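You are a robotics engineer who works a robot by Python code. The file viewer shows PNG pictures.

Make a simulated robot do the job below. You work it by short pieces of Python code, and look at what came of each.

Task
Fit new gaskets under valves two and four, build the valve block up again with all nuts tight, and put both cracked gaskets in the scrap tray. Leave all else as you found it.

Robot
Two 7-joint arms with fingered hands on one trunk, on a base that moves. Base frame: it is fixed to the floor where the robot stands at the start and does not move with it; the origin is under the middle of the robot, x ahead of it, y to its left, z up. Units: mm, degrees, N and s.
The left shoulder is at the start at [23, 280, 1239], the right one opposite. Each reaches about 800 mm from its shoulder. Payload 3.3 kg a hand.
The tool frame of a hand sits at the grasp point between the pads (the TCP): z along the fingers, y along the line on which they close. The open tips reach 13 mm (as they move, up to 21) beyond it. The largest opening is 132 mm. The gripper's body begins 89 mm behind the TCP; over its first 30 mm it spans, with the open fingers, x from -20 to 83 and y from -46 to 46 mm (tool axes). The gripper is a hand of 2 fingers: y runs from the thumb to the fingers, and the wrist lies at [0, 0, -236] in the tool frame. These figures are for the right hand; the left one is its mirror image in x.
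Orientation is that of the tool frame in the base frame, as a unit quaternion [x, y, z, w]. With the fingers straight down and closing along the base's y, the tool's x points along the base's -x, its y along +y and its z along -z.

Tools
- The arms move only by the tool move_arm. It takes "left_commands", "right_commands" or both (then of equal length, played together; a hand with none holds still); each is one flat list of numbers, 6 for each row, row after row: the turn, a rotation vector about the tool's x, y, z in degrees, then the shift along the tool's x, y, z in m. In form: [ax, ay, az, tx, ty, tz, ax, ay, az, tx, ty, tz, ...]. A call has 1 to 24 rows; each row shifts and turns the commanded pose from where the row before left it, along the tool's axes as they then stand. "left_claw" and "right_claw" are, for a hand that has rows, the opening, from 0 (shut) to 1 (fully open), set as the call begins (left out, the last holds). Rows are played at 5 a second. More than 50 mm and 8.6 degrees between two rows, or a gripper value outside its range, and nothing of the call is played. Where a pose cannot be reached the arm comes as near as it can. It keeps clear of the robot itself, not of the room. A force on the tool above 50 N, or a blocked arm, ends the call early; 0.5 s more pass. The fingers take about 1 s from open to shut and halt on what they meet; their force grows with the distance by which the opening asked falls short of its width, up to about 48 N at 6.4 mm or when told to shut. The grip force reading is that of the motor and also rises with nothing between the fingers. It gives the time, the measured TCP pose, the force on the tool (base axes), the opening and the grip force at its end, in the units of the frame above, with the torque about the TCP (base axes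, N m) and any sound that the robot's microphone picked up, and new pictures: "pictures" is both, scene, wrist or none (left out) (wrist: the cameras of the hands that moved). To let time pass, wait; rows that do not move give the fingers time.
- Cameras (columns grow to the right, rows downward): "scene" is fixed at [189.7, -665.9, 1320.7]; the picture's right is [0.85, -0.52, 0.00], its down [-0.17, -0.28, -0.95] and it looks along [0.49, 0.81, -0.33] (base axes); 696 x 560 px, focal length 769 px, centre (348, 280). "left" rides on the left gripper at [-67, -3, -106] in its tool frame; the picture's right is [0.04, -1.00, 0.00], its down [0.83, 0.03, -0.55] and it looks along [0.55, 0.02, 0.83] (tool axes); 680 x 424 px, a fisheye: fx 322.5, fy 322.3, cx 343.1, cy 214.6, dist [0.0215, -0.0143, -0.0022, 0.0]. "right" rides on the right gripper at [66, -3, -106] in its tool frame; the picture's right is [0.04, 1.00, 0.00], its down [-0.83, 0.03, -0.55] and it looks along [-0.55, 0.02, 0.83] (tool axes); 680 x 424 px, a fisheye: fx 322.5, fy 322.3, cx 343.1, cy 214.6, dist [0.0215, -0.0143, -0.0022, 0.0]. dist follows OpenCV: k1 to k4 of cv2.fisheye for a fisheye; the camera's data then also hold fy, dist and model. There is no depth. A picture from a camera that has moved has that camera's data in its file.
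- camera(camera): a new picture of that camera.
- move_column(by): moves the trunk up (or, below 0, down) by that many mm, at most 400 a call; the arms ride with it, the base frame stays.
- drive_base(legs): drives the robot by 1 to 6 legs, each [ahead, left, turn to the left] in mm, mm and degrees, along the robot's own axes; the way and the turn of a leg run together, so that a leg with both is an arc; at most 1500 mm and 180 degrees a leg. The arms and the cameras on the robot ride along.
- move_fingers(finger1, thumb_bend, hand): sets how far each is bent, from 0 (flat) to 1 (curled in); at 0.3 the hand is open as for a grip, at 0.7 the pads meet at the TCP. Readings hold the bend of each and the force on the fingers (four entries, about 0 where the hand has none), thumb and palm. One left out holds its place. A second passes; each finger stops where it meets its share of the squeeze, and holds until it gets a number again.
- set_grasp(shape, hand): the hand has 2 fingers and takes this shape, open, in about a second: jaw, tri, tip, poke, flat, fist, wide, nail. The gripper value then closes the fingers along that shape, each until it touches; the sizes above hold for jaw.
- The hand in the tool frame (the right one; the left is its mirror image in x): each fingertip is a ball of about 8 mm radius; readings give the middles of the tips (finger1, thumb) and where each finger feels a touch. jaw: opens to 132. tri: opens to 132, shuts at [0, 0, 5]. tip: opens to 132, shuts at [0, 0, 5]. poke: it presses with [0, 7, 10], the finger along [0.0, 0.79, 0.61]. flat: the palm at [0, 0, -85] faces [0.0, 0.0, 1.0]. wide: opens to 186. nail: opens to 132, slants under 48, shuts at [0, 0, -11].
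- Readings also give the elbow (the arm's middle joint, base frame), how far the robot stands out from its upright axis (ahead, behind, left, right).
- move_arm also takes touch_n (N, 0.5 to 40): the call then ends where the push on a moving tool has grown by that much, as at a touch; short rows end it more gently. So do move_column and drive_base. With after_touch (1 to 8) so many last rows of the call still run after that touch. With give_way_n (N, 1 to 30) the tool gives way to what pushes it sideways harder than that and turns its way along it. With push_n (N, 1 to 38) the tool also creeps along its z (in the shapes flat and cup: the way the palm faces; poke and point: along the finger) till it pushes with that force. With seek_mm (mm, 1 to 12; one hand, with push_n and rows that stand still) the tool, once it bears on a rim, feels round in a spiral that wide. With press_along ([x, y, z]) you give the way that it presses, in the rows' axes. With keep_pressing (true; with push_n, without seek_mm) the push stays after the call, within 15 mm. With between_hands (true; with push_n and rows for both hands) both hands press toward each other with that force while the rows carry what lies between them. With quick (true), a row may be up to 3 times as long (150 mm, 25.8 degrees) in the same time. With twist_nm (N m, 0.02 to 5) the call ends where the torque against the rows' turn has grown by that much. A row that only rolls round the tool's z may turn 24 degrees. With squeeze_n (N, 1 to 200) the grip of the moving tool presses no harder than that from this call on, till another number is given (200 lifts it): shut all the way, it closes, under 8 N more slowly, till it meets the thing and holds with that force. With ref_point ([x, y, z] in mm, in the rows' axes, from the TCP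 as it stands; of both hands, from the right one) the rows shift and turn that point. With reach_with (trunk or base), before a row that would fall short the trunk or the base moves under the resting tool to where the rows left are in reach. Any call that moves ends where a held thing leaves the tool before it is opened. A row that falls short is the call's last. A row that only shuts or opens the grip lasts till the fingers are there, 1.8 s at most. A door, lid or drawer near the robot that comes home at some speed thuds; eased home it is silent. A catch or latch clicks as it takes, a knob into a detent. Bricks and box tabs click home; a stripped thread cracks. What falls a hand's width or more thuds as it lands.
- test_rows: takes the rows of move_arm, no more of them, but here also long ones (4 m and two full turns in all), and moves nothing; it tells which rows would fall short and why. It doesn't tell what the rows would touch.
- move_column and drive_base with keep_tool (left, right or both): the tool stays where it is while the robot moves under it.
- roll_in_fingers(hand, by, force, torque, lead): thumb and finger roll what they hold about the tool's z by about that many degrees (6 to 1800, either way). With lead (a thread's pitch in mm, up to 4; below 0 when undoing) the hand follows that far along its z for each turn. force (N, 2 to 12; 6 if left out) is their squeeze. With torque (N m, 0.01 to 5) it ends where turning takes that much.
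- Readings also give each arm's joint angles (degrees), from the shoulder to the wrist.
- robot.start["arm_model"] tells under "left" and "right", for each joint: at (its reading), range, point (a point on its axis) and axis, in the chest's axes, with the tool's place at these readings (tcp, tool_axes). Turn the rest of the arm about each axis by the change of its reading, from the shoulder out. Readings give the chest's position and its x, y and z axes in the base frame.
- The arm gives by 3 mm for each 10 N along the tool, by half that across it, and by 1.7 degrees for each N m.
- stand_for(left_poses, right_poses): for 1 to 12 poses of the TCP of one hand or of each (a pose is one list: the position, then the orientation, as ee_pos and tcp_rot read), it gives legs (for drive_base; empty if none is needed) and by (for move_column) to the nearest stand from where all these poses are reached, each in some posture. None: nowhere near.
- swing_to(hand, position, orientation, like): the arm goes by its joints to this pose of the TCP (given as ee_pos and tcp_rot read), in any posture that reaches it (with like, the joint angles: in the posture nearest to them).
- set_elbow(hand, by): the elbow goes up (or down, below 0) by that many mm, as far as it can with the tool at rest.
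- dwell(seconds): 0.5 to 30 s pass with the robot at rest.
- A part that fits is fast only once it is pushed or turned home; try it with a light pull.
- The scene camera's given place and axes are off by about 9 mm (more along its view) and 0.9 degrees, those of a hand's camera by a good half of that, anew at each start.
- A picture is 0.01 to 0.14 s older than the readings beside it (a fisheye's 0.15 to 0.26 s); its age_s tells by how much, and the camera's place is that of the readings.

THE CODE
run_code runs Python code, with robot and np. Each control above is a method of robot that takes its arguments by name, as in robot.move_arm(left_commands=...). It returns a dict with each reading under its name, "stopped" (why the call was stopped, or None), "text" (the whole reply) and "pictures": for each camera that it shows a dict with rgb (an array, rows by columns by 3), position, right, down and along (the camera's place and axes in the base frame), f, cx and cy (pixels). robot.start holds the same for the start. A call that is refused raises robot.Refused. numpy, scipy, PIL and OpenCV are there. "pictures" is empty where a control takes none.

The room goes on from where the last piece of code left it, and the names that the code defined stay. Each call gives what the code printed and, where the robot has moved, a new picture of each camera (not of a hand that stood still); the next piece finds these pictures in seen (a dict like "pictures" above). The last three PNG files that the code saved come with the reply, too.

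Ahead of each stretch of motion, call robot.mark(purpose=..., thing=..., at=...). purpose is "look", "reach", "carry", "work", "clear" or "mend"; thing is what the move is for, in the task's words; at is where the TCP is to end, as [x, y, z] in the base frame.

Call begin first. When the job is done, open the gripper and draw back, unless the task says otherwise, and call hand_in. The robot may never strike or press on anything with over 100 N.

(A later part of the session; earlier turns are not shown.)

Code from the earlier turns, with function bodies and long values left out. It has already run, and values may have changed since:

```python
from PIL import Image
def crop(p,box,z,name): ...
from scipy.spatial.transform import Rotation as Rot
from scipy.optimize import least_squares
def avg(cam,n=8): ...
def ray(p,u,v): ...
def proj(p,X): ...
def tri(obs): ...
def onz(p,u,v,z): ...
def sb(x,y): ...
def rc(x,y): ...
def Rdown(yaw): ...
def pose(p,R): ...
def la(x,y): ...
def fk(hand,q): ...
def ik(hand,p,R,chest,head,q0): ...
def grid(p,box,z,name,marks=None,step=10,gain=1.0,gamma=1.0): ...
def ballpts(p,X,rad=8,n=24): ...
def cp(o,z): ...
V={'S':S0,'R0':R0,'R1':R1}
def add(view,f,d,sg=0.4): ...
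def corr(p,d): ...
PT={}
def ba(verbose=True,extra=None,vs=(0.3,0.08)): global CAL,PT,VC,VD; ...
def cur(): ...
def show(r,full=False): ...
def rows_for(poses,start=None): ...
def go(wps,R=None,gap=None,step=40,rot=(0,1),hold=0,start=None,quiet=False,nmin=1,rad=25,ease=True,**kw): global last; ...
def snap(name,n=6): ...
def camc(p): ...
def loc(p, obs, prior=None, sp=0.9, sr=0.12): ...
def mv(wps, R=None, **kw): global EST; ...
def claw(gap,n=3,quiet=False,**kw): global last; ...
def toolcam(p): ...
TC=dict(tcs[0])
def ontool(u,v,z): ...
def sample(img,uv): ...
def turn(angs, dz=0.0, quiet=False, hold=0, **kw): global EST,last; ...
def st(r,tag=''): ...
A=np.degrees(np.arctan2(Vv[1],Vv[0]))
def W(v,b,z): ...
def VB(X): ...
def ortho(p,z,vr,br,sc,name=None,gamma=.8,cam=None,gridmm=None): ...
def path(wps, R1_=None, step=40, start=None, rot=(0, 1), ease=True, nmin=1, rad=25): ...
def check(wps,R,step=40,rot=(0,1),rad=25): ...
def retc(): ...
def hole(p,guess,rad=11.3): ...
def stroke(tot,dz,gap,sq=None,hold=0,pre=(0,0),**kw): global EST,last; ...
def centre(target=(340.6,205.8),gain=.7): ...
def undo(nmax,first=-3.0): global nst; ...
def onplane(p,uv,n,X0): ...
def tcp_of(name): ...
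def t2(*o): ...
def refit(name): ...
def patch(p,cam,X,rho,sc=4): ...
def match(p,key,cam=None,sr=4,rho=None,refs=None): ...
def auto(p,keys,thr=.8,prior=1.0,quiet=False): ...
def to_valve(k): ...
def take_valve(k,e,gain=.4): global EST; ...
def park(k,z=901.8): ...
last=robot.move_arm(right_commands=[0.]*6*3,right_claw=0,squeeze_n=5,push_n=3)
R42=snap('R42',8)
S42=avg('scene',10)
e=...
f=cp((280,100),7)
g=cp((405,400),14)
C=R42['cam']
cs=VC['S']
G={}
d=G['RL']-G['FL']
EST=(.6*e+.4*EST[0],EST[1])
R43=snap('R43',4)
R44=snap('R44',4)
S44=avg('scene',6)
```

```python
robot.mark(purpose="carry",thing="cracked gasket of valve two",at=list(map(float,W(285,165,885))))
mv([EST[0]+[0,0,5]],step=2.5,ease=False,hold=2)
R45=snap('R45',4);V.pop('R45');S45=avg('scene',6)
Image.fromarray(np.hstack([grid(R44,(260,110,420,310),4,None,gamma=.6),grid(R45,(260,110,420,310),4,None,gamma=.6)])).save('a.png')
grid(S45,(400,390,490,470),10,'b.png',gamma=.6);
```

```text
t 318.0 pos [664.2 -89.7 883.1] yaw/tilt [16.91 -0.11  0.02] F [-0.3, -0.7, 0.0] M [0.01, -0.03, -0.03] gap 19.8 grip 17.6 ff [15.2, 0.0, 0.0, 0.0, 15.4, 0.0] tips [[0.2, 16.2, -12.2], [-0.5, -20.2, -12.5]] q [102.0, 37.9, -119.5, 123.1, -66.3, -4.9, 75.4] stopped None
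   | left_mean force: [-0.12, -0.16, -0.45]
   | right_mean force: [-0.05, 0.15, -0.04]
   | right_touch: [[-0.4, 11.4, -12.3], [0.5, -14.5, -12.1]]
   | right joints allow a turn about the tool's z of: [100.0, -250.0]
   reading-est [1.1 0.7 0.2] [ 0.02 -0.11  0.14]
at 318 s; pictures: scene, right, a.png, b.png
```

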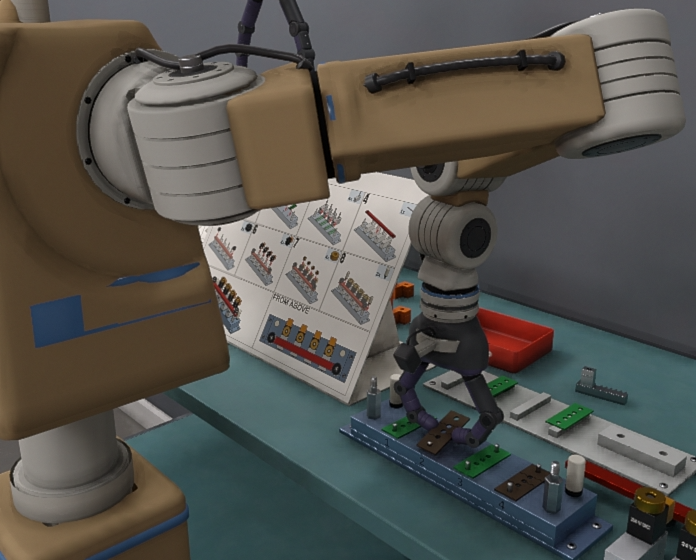

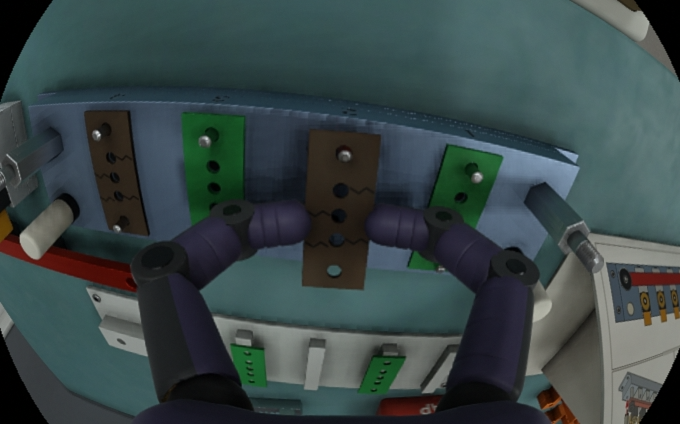

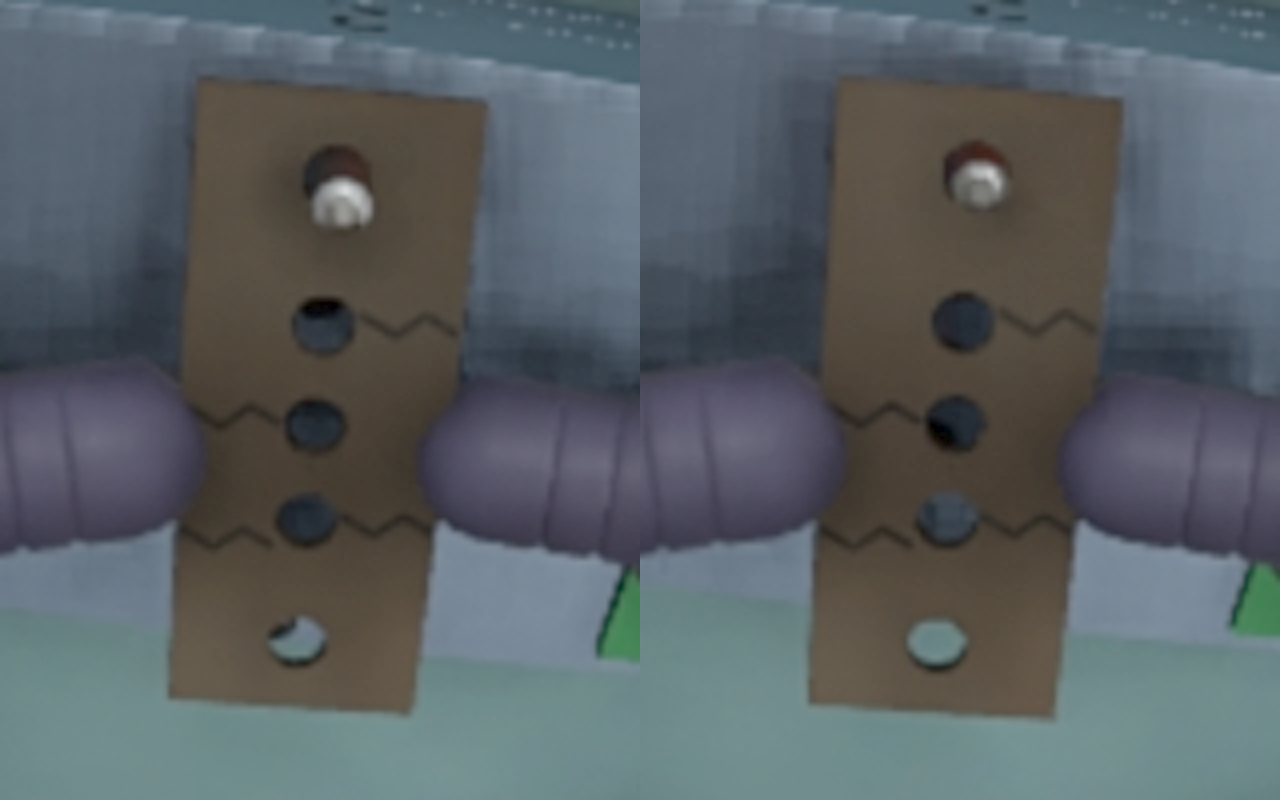

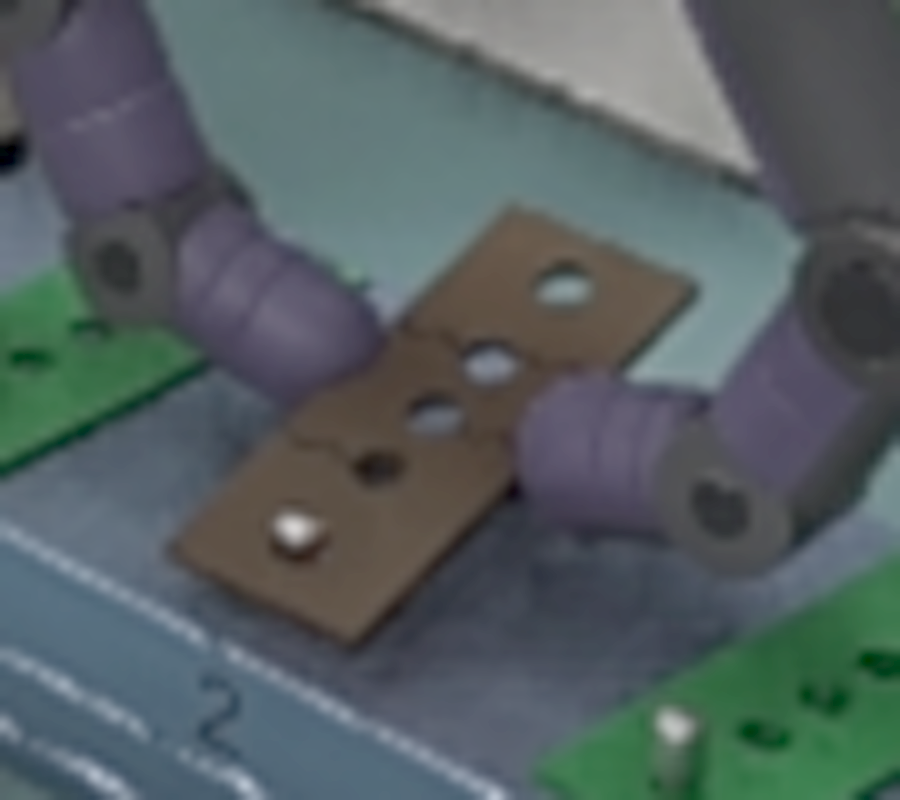

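```python
mv([EST[0]+[0,0,16]],step=4,ease=False,hold=1)
f=cp((180,180),6)
for nm,a,b in [('FR',sb(556,250),f(1026,520)),('FL',sb(320,167),f(1524,497)),('RL',sb(438,113),f(1487,745)),('RR',sb(670,177),f(1040,778))]:
    X,er=tri([(VC['S'],*a),(VC['R1'],*b)]);print(nm,VB(X).round(1),er)
def Rlean(yaw,lean): return Rot.from_rotvec(-np.radians(lean)*np.array([-np.sin(np.radians(yaw)),np.cos(np.radians(yaw)),0]))*Rdown(yaw)
for yaw,lean,tg in [(A+4,15,W(296,158,880)),(A+4,20,W(296,158,880)),(A+15,20,W(296,158,880))]:
    wps=[EST[0]+[0,0,45],W(230,80,945),tg+[0,0,55],tg]
    print(robot.test_rows(right_commands=rows_for(path(wps,Rlean(yaw,lean),40,EST,(0.1,0.8)),EST))['text'])
    q,er,el=ik('right',tg,Rlean(yaw,lean),np.array(last['chest position']),10.3,np.array(last['right_joint angles']));print(q.round(0),er,VB(el).round(0),'wrist',VB(tg+Rlean(yaw,lean).apply([0,0,-236])).round(0))
print('sheet corner',VB([789,103,1117]),VB([646,75,856]))
```

```text
t 319.3 pos [664.8 -91.5 899.5] yaw/tilt [16.91 -0.11  0.02] F [0.2, -0.2, 0.0] M [0.03, 0.0, -0.02] gap 19.9 grip 17.4 ff [15.2, 0.0, 0.0, 0.0, 15.2, 0.0] tips [[0.2, 16.2, -12.2], [-0.5, -20.2, -12.5]] q [104.5, 38.5, -118.3, 124.6, -67.8, -2.4, 76.4] stopped None
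   | right_touch: [[-0.6, 10.9, -11.2], [-0.2, -14.9, -11.7]]
   | right joints allow a turn about the tool's z of: [90.0, -250.0]
   reading-est [ 1.7 -1.1  0.6] [ 0.02 -0.11  0.14]
FR [260.1 105.6 883.1] [array([ 0.5, -0.3]), array([ 0.3, -0.4])]
FL [251.9 241.2 884.4] [array([-0.3,  0.1]), array([-0.2,  0.3])]
RL [360.6 253.8 879.8] [array([-0.5,  0.3]), array([-0.3,  0.4])]
RR [364.8 114.3 885.8] [array([ 0.2, -0.1]), array([ 0.1, -0.2])]
every row is in reach
right fingertips at the last pose, as now bent (base frame): [[906.0, 103.0, 892.0], [916.0, 69.0, 892.0]]
[  89.  -13. -144.   27.  -46.   33.   57.] 0.013535244883027557 [  11.   94. 1212.] wrist [ 235.  154. 1108.]
every row is in reach
right fingertips at the last pose, as now bent (base frame): [[905.0, 103.0, 892.0], [915.0, 68.0, 892.0]]
[  84.   -4. -101.   31.  -62.   -4.   32.] 0.004528337746694743 [  17.   60. 1204.] wrist [ 215.  152. 1102.]
every row is in reach
right fingertips at the last pose, as now bent (base frame): [[903.0, 101.0, 892.0], [919.0, 69.0, 892.0]]
[  84.   -0. -100.   35.  -60.   -2.   21.] 0.002917937272738614 [  19.   42. 1204.] wrist [ 218.  137. 1102.]
sheet corner [ 177.8907591  194.615958  1117.       ] [ 32.1755569  194.33338611 856.        ]
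at 319 s; pictures: scene, right
```

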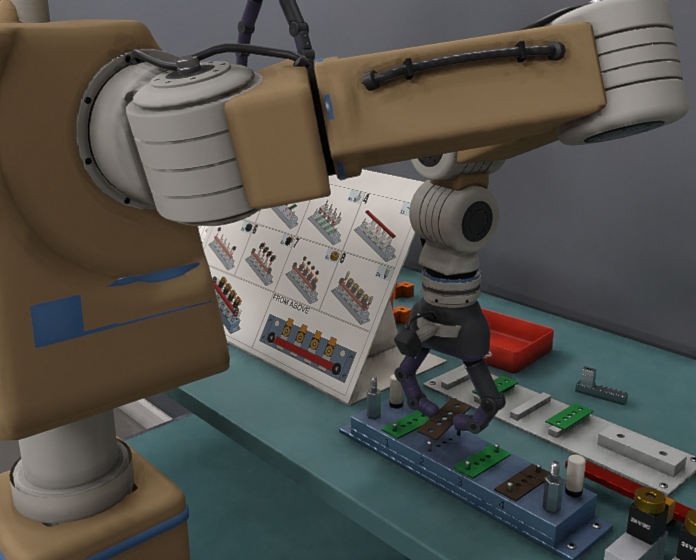

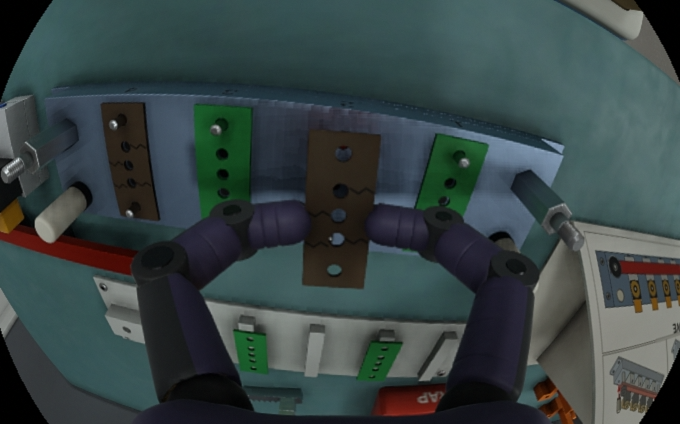

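```python
RT=Rlean(A+53,25);TRAY=W(309,163,880)
wps=[EST[0]+[0,0,48],W(235,85,950),W(305,158,930),TRAY]
pp=path(wps,RT,36,EST,(0.08,0.75))
q=np.array(last['right_joint angles'])
for p_,R_ in pp:
    q,er,el=ik('right',p_,R_,np.array(last['chest position']),10.3,q);w=p_+R_.apply([0,0,-236])
    seg=[np.linalg.norm(el+(w-el)*t-np.array([789,103,1117])) for t in np.linspace(0,1,11)]
    print(VB(p_).round(0),q.round(0),round(er,1),'wrist',VB(w).round(0),'to corner',round(min(seg)))
if check(wps,RT,36,(0.08,0.75)):
    mv(wps,RT,step=36,rot=(0.08,0.75),hold=1)
```

```text
[ 17.  29. 918.] [ 109.   38. -121.  126.  -66.    1.   77.] 0.0 wrist [  17.   29. 1154.] to corner 234
[ 28.  31. 944.] [ 114.   38. -121.  126.  -66.    5.   75.] 0.0 wrist [  22.   28. 1180.] to corner 237
[ 61.  40. 948.] [ 112.   38. -119.  120.  -65.    5.   64.] 0.0 wrist [  45.   29. 1183.] to corner 222
[ 95.  49. 948.] [ 110.   37. -117.  113.  -64.    4.   53.] 0.0 wrist [  69.   29. 1182.] to corner 209
[129.  58. 948.] [ 107.   36. -115.  106.  -63.    4.   42.] 0.0 wrist [  94.   28. 1180.] to corner 197
[163.  66. 949.] [ 104.   35. -112.   98.  -61.    5.   30.] 0.0 wrist [ 120.   26. 1177.] to corner 188
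[197.  75. 949.] [ 100.   33. -109.   88.  -60.    6.   18.] 0.0 wrist [ 147.   24. 1174.] to corner 183
[231.  86. 949.] [  97.   30. -106.   78.  -58.    9.    6.] 0.0 wrist [ 175.   23. 1169.] to corner 179
[257. 108. 944.] [  93.   25. -103.   67.  -57.   11.   -5.] 0.0 wrist [ 198.   33. 1159.] to corner 168
[281. 133. 937.] [  91.   17. -102.   54.  -56.   14.  -12.] 0.0 wrist [ 221.   54. 1151.] to corner 151
[303. 156. 922.] [  90.    6. -109.   36.  -53.   23.  -14.] 0.0 wrist [ 243.   76. 1136.] to corner 136
[308. 161. 896.] [  87.    2. -118.   30.  -45.   29.   -9.] 0.0 wrist [ 248.   82. 1110.] to corner 127
[309. 163. 880.] [  85.    0. -124.   28.  -40.   33.   -5.] 0.0 wrist [ 249.   83. 1094.] to corner 124
every row is in reach
t 323.0 pos [925.5  94.8 880.3] yaw/tilt [ 66.31 -10.71  22.98] F [0.0, 1.0, -0.9] M [0.02, -0.02, -0.02] gap 19.9 grip 18.4 ff [15.2, 0.0, 0.0, 0.0, 15.2, 0.1] tips [[0.2, 16.2, -12.2], [-0.5, -20.2, -12.5]] q [87.9, 2.3, -124.4, 33.2, -38.2, 30.6, -2.6] stopped None
   | right_touch: [[0.6, 10.7, -12.0], [-0.6, -15.2, -11.6]]
   | right joints allow a turn about the tool's z of: [190.0, -190.0]
   reading-est [ 1.8 -2.1  0.3] [ 0.21 -0.09  0.16]
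at 323 s; pictures: scene, right
```

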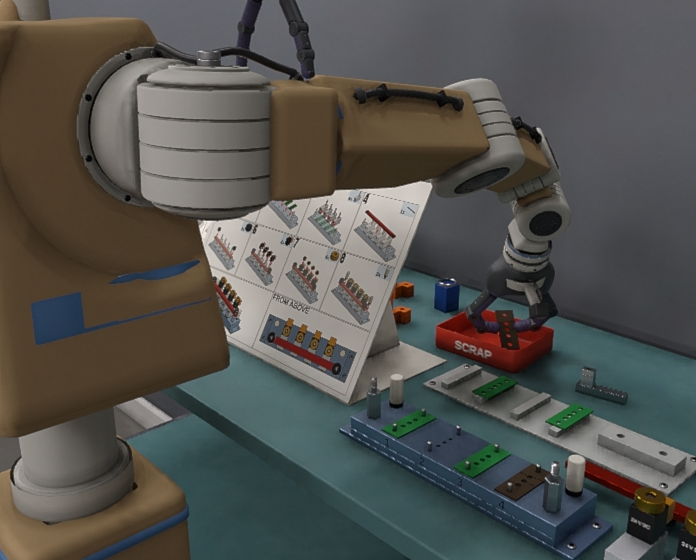

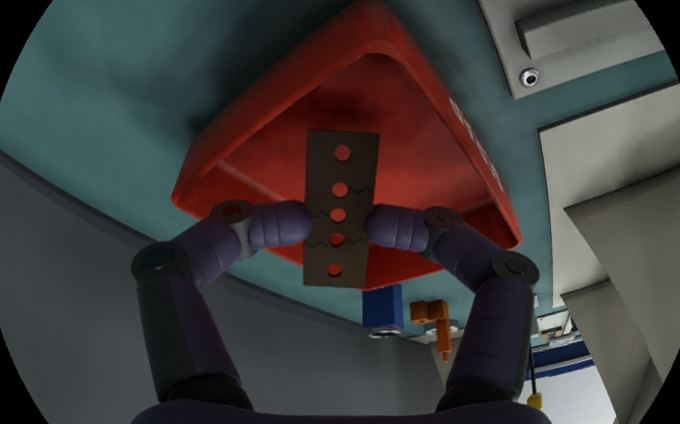

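```python
robot.mark(purpose="clear",thing="cracked gasket of valve two",at=list(map(float,TRAY+[0,0,45])))
claw(37,n=2,quiet=True)
R46=avg('right',3)
gL=(PT['gL0']+PT['gL4']+PT['gL2'])/3;print(VB(gL),VB(PT['gL4'])-VB(PT['gL0']))
robot.mark(purpose="reach",thing="new gasket for valve two",at=[float(gL[0]),float(gL[1]),855.2])
wps=[W(300,152,928),W(200,88,925),np.r_[gL[:2],905],np.r_[gL[:2],878]]
if check(wps,Rdown(A),30,(0.15,0.8)):
    mv(wps,Rdown(A),step=30,rot=(0.15,0.8),hold=3)
    R47=snap('R47');V.pop('R47')
    e=auto(R47,['gL0','gL1','gL2','gL3','gL4','gR0','gR1','gR2','gR3','gR4','pl3','pl4'],thr=.7,prior=None)
    grid(R47,(240,90,440,290),5,'a.png',[proj(R47['cam'],PT[k]) for k in PT],gamma=.6)
grid(R46,(160,0,540,320),3,'b.png',gamma=.7);
```

```text
[186.50323503  83.93257811 866.26019989] [48.09692941 -0.06602864  0.00162222]
every row is in reach
t 328.2 pos [819.1  -6.4 878.3] yaw/tilt [11.02 -0.08  0.35] F [-0.5, 0.6, -0.7] M [0.02, 0.0, 0.04] gap 37.1 grip 0.0 ff [0.0, 0.0, 0.0, 0.0, 0.0, 0.0] tips [[-0.3, 26.1, -11.2], [-0.1, -27.2, -12.6]] q [94.7, 12.5, -115.8, 63.4, -68.5, 14.1, 52.2] stopped None
   | left_mean force: [0.0, -0.05, -0.3]
   | right_mean force: [0.05, 0.03, -0.09]
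   | right joints allow a turn about the tool's z of: [130.0, -240.0]
   reading-est [ 0.6 -2.4  0.3] [ 0.35 -0.08  0.05]
   gL0 [349.3 141.5] 0.48 [0.4 1.1] R2
   gL1 [344.7 172.5] 0.41 [ 0.9 -0. ] R35
   gL2 [343.8 187.3] 0.32 [-1.9 -0. ] R2
   gL3 [344.4 212.3] 0.77 [1.2 0.7] R2
   gL4 [343.1 236.3] 0.82 [1.2 0.7] R2
   gR0 [126.7 154.2] 0.64 [1.6 2. ] R34
   gR1 [132.4 179.1] 0.62 [1.5 1.4] R34
   gR2 [136.5 196.7] 0.68 [1.5 0.6] R34
   gR3 [141.7 212.2] 0.62 [1.  0.9] R34
   gR4 [148.5 234. ] 0.86 [1.2 0.4] R35
   pl3 [472.  238.8] 0.0 [-3.4 -1. ] R2
   pl4 [507.3 124.2] 0.79 [1.5 0.5] R2
offset from reading [-1.   -0.88  0.08  0.05  0.02 -0.03] res [-0.4  0.1 -0.4  0.3  0.5 -0.1  0.5 -0.7]
fit [185.5  80.8 878.4] est [186.5  83.9 878. ]
at 328 s; pictures: scene, right, a.png, b.png
```

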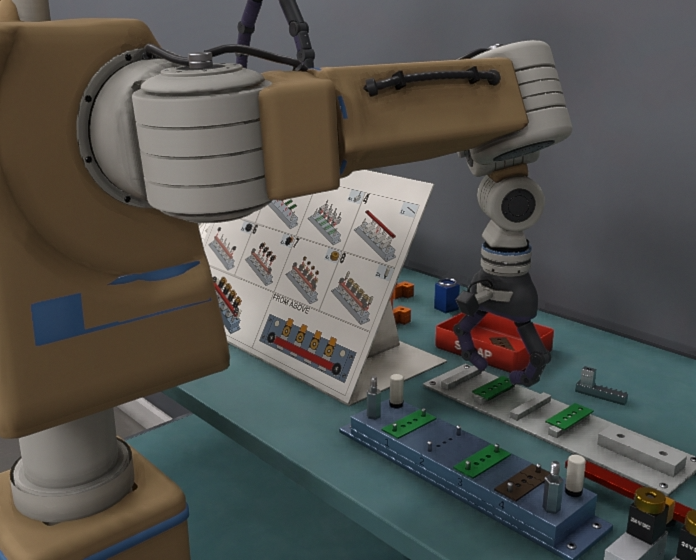

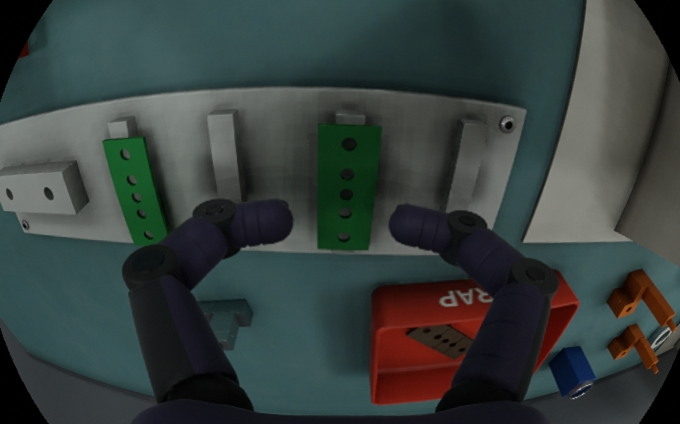

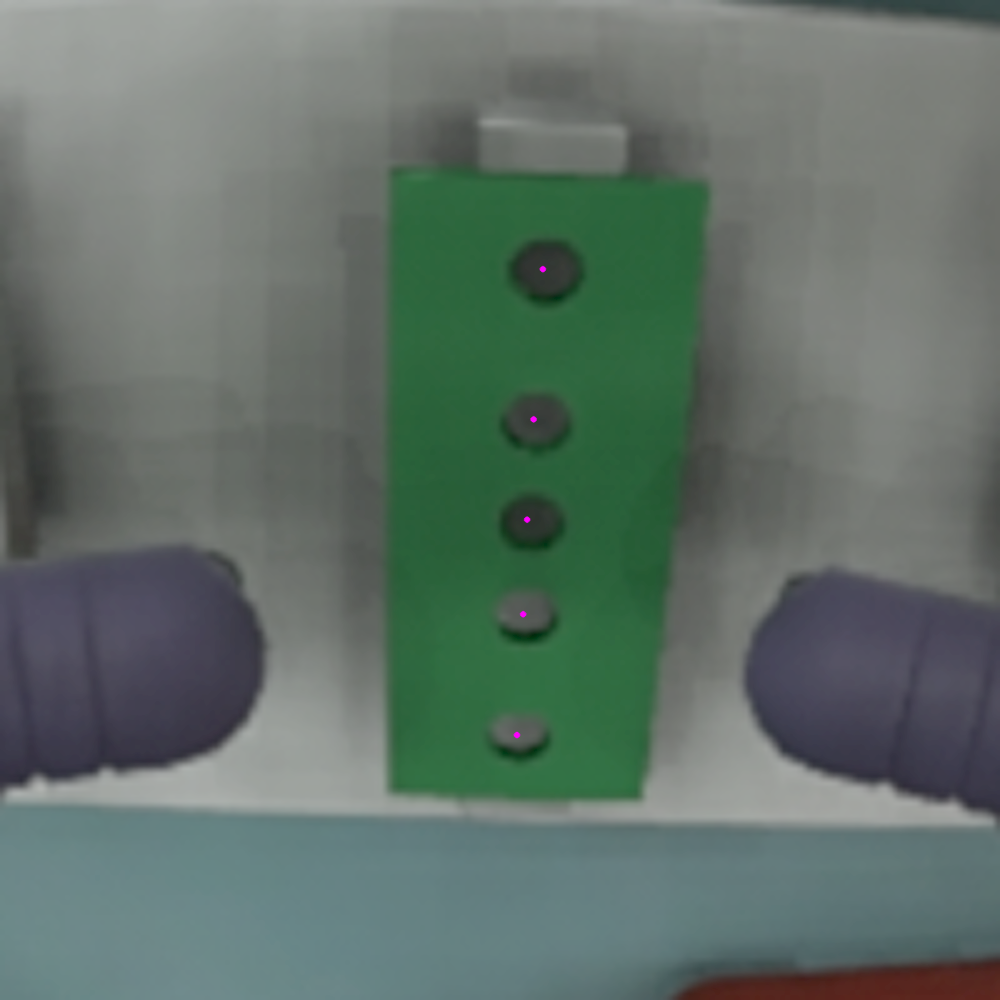

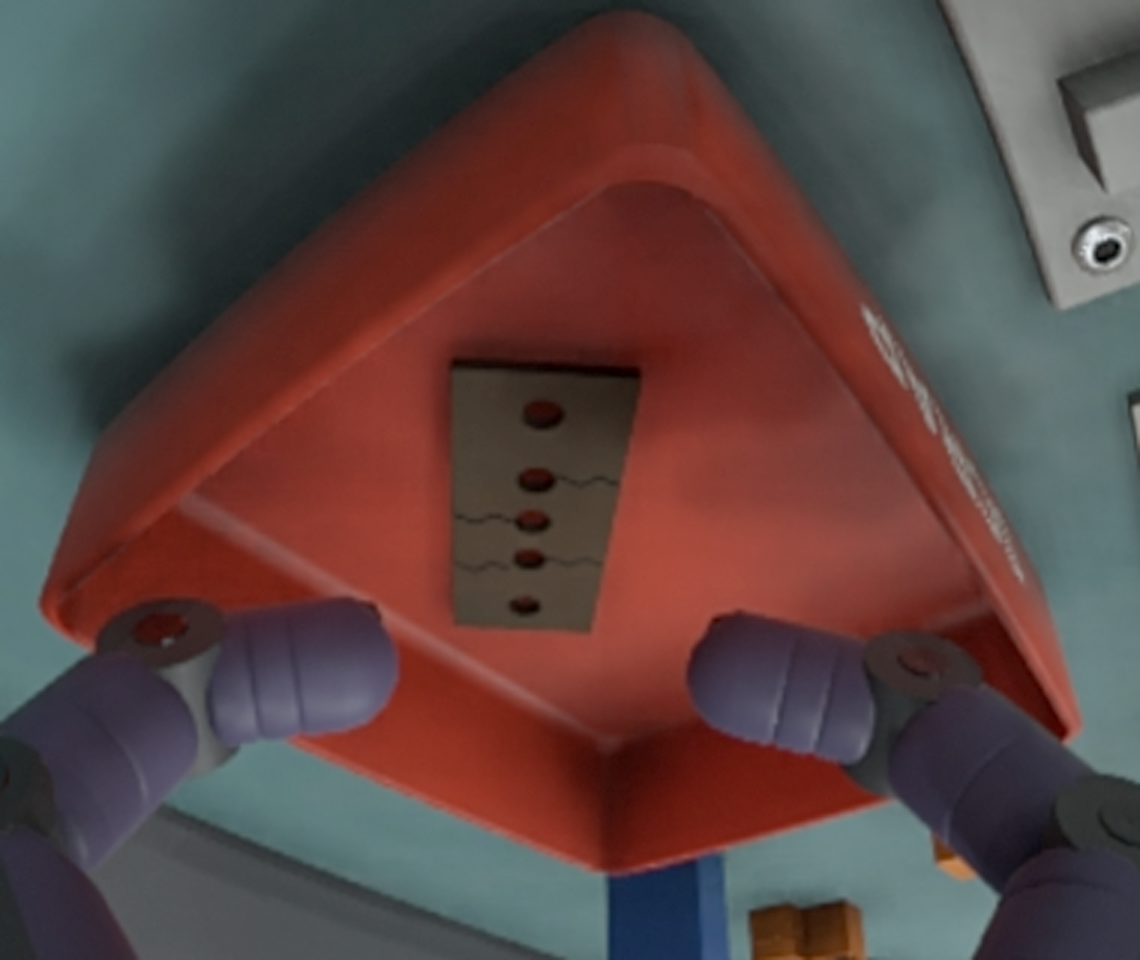

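```python
from scipy.ndimage import map_coordinates
GL,GW,GT,HR=63.,25.2,2.0,3.1
def gmodel(skip=0):
    P=[];N=[]
    for x in np.arange(-29,29.1,2):
        if abs(x)<skip: continue
        for sgn in(-1,1): P.append([x,sgn*GW/2,0]);N.append([0,sgn,0])
    for y in np.arange(-10,10.1,2):
        P.append([-GL/2,y,0]);N.append([-1,0,0]);P.append([GL/2,y,GT]);N.append([1,0,0])
    for hx in(-24,-10,0,10,24):
        for a in np.radians(np.arange(-75,76,15)):
            P.append([hx+HR*np.cos(a),HR*np.sin(a),0]);N.append([-np.cos(a),-np.sin(a),0])
    return np.array(P,float),np.array(N,float)
def gfit(p,x0,skip=0,col='green',name=None,fixtilt=None):
    # pose of a gasket's top face in the tool frame: x,y,z, rx,ry,rz
    im=p['rgb'].astype(np.float32)
    gimg=(im[...,1]-(im[...,0]+im[...,2])/2) if col=='green' else (im[...,0]-im[...,2])
    P,N=gmodel(skip);x=np.array(x0,float)
    def tf(x,Q): return Rot.from_rotvec(np.radians(x[3:])).apply(Q)+x[:3]
    for sr in(9,6,3,2,1.5):
        uv=proj(TC,tf(x,P));n=proj(TC,tf(x,P+.1*N))-uv;n/=np.linalg.norm(n,axis=1)[:,None]
        t=np.arange(-sr,sr+.01,.1);Q=uv[:,None]+n[:,None]*t[None,:,None]
        g=map_coordinates(gimg,[Q[...,1],Q[...,0]],order=3);d=-np.gradient(g,axis=1);k=d.argmax(1);E=uv+n*t[k][:,None];w=d.max(1)>.25
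        def res(x):
            r=((proj(TC,tf(x,P))-E)*n).sum(1)[w]/.3
            return np.r_[r,(x[3:5]-(fixtilt if fixtilt is not None else 0))/(.15 if fixtilt is not None else 5)]
        o=least_squares(res,x,loss='cauchy',f_scale=1.5 if sr<4 else 4);x=o.x
    sd=np.sqrt(np.diag(np.linalg.pinv(o.jac.T@o.jac)))
    print('gasket in tool',x.round(2),'sd',sd.round(2),'n',w.sum(),'med res',np.median(np.abs(o.fun)).round(2))
    if name: grid(p,(270,90,420,310),5,name,[proj(TC,tf(x,P))],gamma=.6)
    return x
x=gfit(R47,[-1,3,12,0,0,0],name='a.png');x=gfit(R47,x,fixtilt=np.array([0.,0.]))
```

```text
gasket in tool [1.36 2.42 7.86 1.22 1.88 0.04] sd [0.1  0.02 0.2  0.71 0.19 0.07] n 137 med res 0.71
gasket in tool [1.32 2.4  7.94 0.04 1.79 0.06] sd [0.11 0.02 0.21 0.16 0.2  0.07] n 137 med res 0.75
at 328 s; pictures: a.png
```

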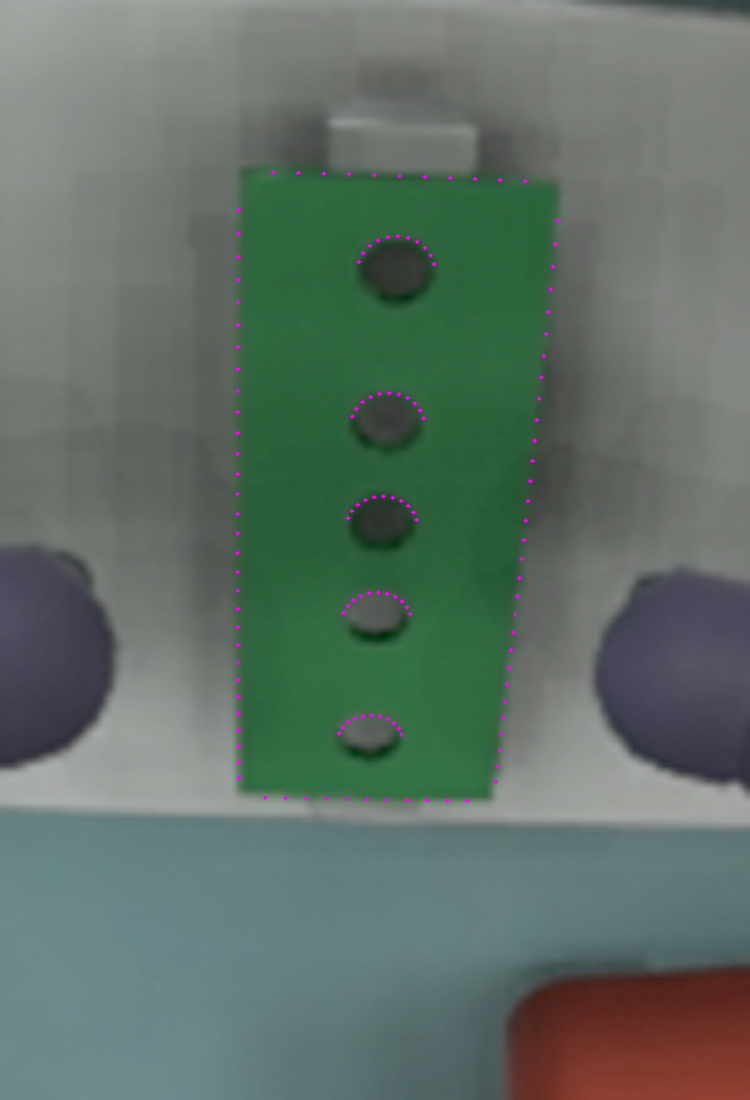

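```python
def gedges(p,x,skip=0,sr=1.5):
    im=p['rgb'].astype(np.float32);gimg=im[...,1]-(im[...,0]+im[...,2])/2;P,N=gmodel(skip)
    tf=lambda x,Q:Rot.from_rotvec(np.radians(x[3:6])).apply(Q)+x[:3]
    uv=proj(TC,tf(x,P));n=proj(TC,tf(x,P+.1*N))-uv;n/=np.linalg.norm(n,axis=1)[:,None]
    t=np.arange(-sr,sr+.01,.1);Q=uv[:,None]+n[:,None]*t[None,:,None];g=map_coordinates(gimg,[Q[...,1],Q[...,0]],order=3);d=-np.gradient(g,axis=1)
    return uv+n*t[d.argmax(1)][:,None],n,tf
E,n,tf=gedges(R47,x,sr=2)
def res(y):
    global GL,GW,GT,HR
    GL,GW,GT,HR=y[6:];P,N=gmodel()
    return np.r_[((proj(TC,tf(y,P))-E)*n).sum(1)/.3,y[3:5]/.2,(y[8]-2)/.3]
o=least_squares(res,np.r_[x,63,25.2,2,3.1],loss='cauchy',f_scale=1.5);res(o.x);print(o.x.round(2),np.sqrt(np.diag(np.linalg.pinv(o.jac.T@o.jac))).round(2),np.median(np.abs(o.fun)))
x=gfit(R47,o.x[:6],name='a.png')
```

```text
[ 0.17  2.5  10.45  0.05  0.76  0.12 63.88 25.71  2.07  2.96] [0.31 0.03 0.62 0.2  0.47 0.07 0.23 0.14 0.3  0.05] 0.7073928212335452
gasket in tool [ 0.3   2.48 10.12  0.58  1.02  0.1 ] sd [0.1  0.02 0.21 0.74 0.2  0.07] n 137 med res 0.65
at 328 s; pictures: a.png
```

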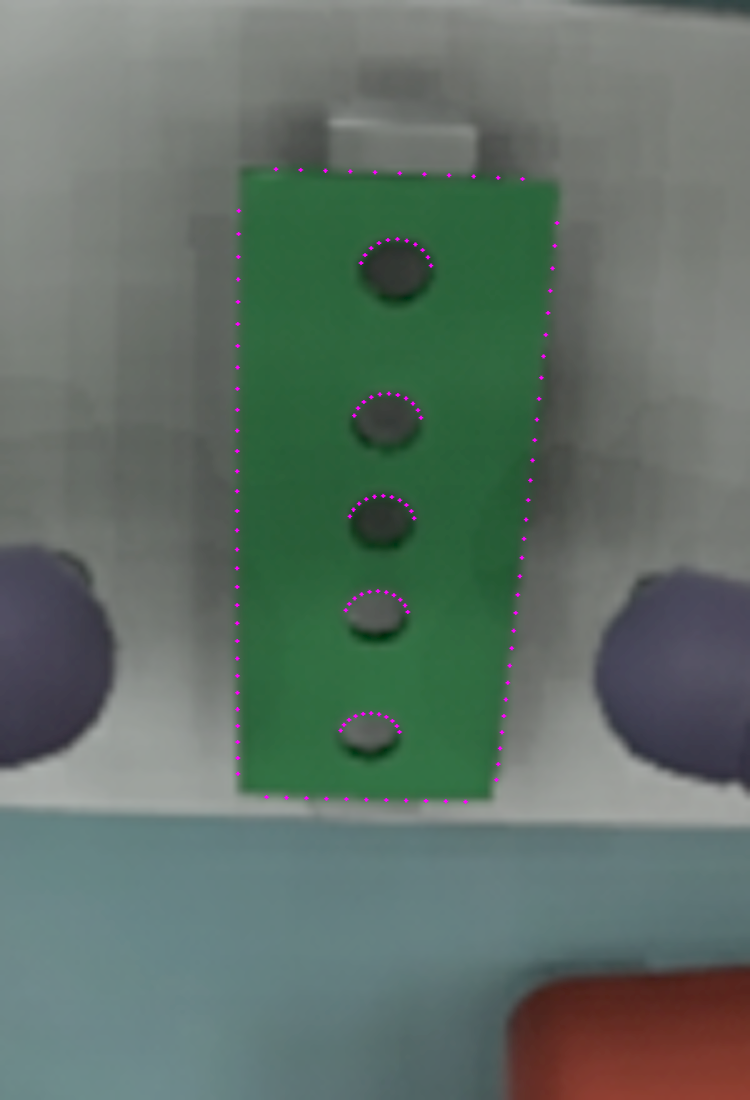

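```python
GL,GW,GT,HR=64.,25.9,2.0,2.97
x=gfit(R47,x)
EST=(e,EST[1])
tgt=EST[0]+EST[1].apply([x[0]-0.2,x[1]+1.4,11.6+11.3]);print(VB(tgt))
mv([tgt],step=8,hold=2)
R48=snap('R48',4);V.pop('R48');x=gfit(R48,[0,-1.4,-11.3,0,0,0],name='a.png')
```

```text
gasket in tool [-0.04  2.51 10.8   0.81  0.59  0.11] sd [0.1  0.02 0.2  0.71 0.19 0.07] n 137 med res 0.62
[185.71616543  84.72896195 855.47882199]
t 329.5 pos [819.7  -0.9 856.2] yaw/tilt [11.02 -0.09  0.24] F [0.0, 0.1, 0.1] M [-0.02, 0.0, 0.03] gap 37.1 grip 0.1 ff [0.1, 0.1, 0.2, 0.0, 0.0, 0.1] tips [[-0.3, 26.1, -11.2], [-0.1, -27.2, -12.6]] q [91.7, 10.5, -116.7, 59.9, -66.5, 13.5, 51.4] stopped None
   | left_mean force: [-0.22, -0.18, -0.18]
   | right_mean force: [-0.14, -0.14, -0.5]
   | right joints allow a turn about the tool's z of: [130.0, -240.0]
   reading-est [2.1 2.5 0.7] [ 0.24 -0.09  0.05]
gasket in tool [  1.4   -2.58 -11.12   0.46   0.19   0.21] sd [0.08 0.02 0.15 0.55 0.15 0.06] n 137 med res 0.65
at 330 s; pictures: scene, right, a.png
```

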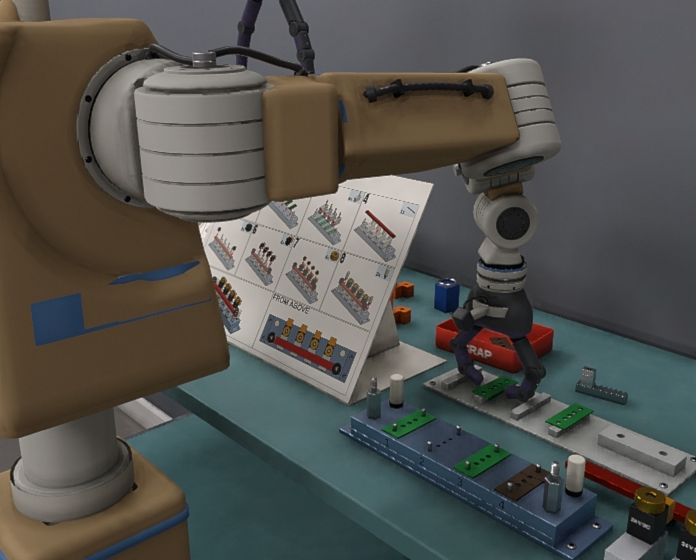

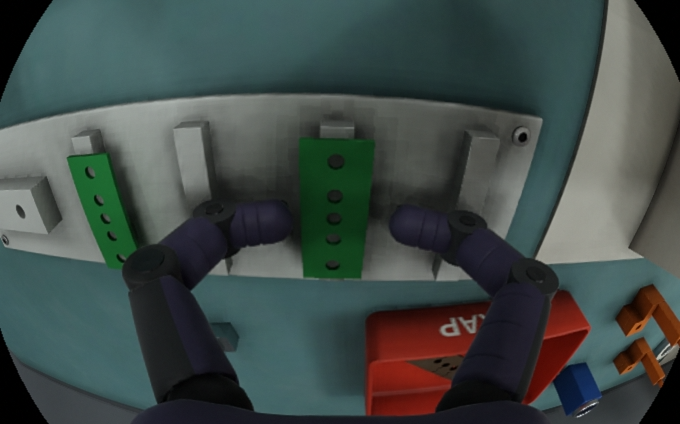

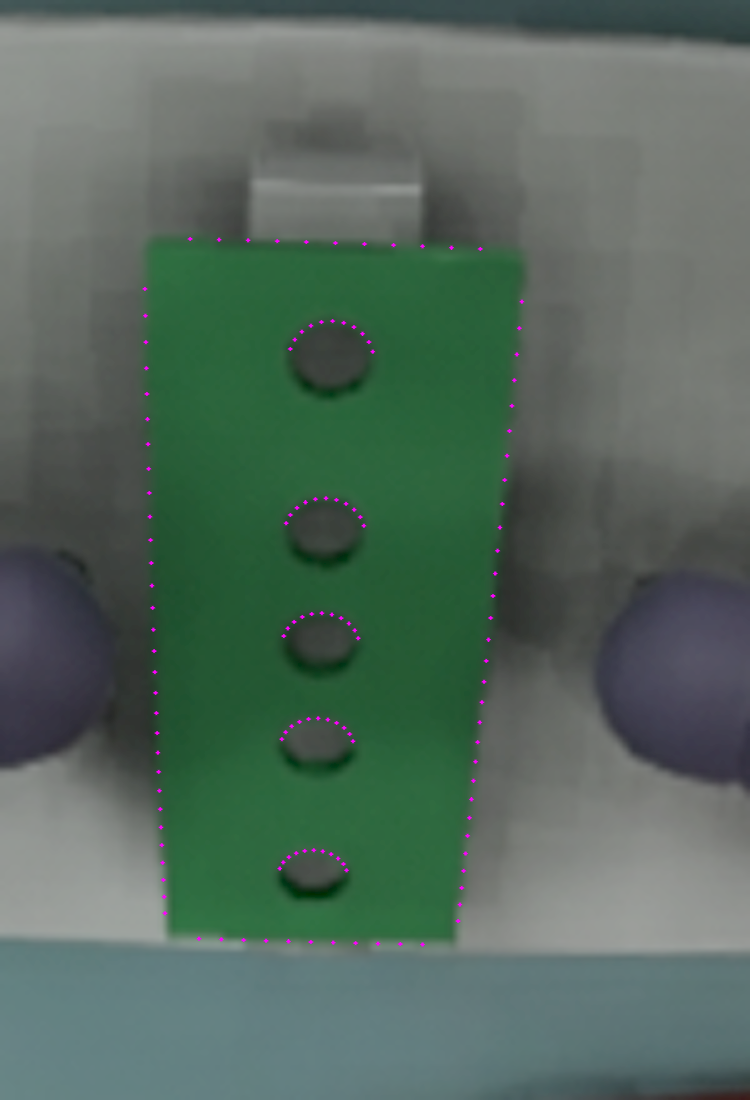

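```python
mv([EST[0]+EST[1].apply([0.5,-0.6,0.6])],gap=0,squeeze_n=13,hold=7)
R49=snap('R49',4);V.pop('R49');x=gfit(R49,[1,-2,-11.5,0,0,0],skip=11)
if 17<last['right_finger_gap']<25 and min(last['right_finger forces'][0],last['right_finger forces'][4])>6:
    robot.mark(purpose="carry",thing="new gasket for valve two",at=list(map(float,W(16.3,25.3,878))))
    p=EST[0]
    mv([p+[0,0,50],W(16.3+x[0]*-1,25.3-x[1],905),W(16.3+x[0],25.3-x[1],890)],step=24,rad=18,hold=3)
    R50=snap('R50',8);V.pop('R50');x=gfit(R50,x,skip=11,name='a.png')
    e=auto(R50,['d1f','d3f','d4f','d4r','studL','studR','silL','silR','gR0','gR1','gR2','gR3','gR4'],thr=.75,prior=None)
    grid(R50,(160,90,540,300),4,'b.png',[proj(R50['cam'],PT[k]) for k in PT if k[0]=='d' and k[1]!='o'],gamma=.6)
```

```text
t 331.9 pos [819.5  -1.  855. ] yaw/tilt [11.02 -0.08  0.35] F [0.1, 0.3, -0.3] M [0.01, 0.0, -0.01] gap 19.0 grip 13.3 ff [12.1, 0.0, 0.0, 0.0, 12.2, 0.0] tips [[0.0, 14.5, -11.4], [0.0, -21.5, -11.2]] q [91.6, 10.8, -116.7, 60.2, -66.4, 13.3, 51.4] stopped None
   | left_mean force: [0.22, 0.0, -0.11]
   | right_mean force: [0.04, 0.22, 0.12]
   | right_touch: [[0.1, 9.2, -10.9], [0.1, -16.1, -11.1]]
   | right joints allow a turn about the tool's z of: [130.0, -240.0]
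   reading-est [2.3 3.1 0.1] [ 0.35 -0.08  0.05]
gasket in tool [  1.66  -2.39 -12.07   1.11   0.42   0.09] sd [0.1  0.02 0.17 0.62 0.17 0.06] n 117 med res 0.67
t 335.6 pos [666.  -88.8 888.7] yaw/tilt [11.02 -0.08  0.35] F [0.4, -0.3, -0.1] M [-0.01, 0.03, -0.02] gap 19.1 grip 13.2 ff [12.1, 0.1, 0.0, 0.1, 12.1, 0.1] tips [[0.0, 14.5, -11.4], [0.0, -21.5, -11.2]] q [100.3, 38.9, -115.2, 123.0, -69.6, -4.5, 81.0] stopped None
   | left_mean force: [-0.01, 0.05, -0.07]
   | right_mean force: [0.15, 0.26, -0.18]
   | right_touch: [[0.3, 10.6, -11.1], [0.1, -15.7, -10.9]]
   | right joints allow a turn about the tool's z of: [90.0, -250.0]
   reading-est [ 2.3  2.5 -1.3] [ 0.35 -0.08  0.05]
gasket in tool [  1.68  -2.41 -12.2    0.97   0.29   0.07] sd [0.09 0.02 0.16 0.5  0.16 0.06] n 117 med res 0.63
   d1f [466.5 153.7] 0.97 [-0.1  0.8] R37
   d3f [201.4 145.6] 0.97 [0.4 0.6] R37
   d4f [101.4 149.8] 0.91 [0.2 1.4] R32
   d4r [129.  235.7] 0.89 [0.1 1.4] R32
   silL [543.4 282.9] 0.74 [-0.5  0.9] R2
   silR [ 47.2 258.8] 0.57 [-1.4  3.4] R1
   gR0 [266.6 349.3] 0.77 [-0.8  1.2] R34
   gR1 [268.6 358.4] 0.82 [-0.3  0.9] R22
   gR2 [269.8 364.7] 0.7 [-0.1  0.5] R34
   gR3 [271.5 370.2] 0.72 [-0.7  0.7] R34
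   gR4 [273.1 377.6] 0.77 [-0.3  0.2] R35
offset from reading [-0.18 -0.7   0.31 -0.01 -0.05  0.  ] res [-0.9  1.   1.1 -0.9 -1.1  0.1 -0.9 -0.4 -0.2  0.6  0.2 -0.1  1.7 -0.1]
fit [ 20.3  29.1 889. ] est [ 18.   27.7 890. ]
at 336 s; pictures: scene, right, a.png, b.png
```

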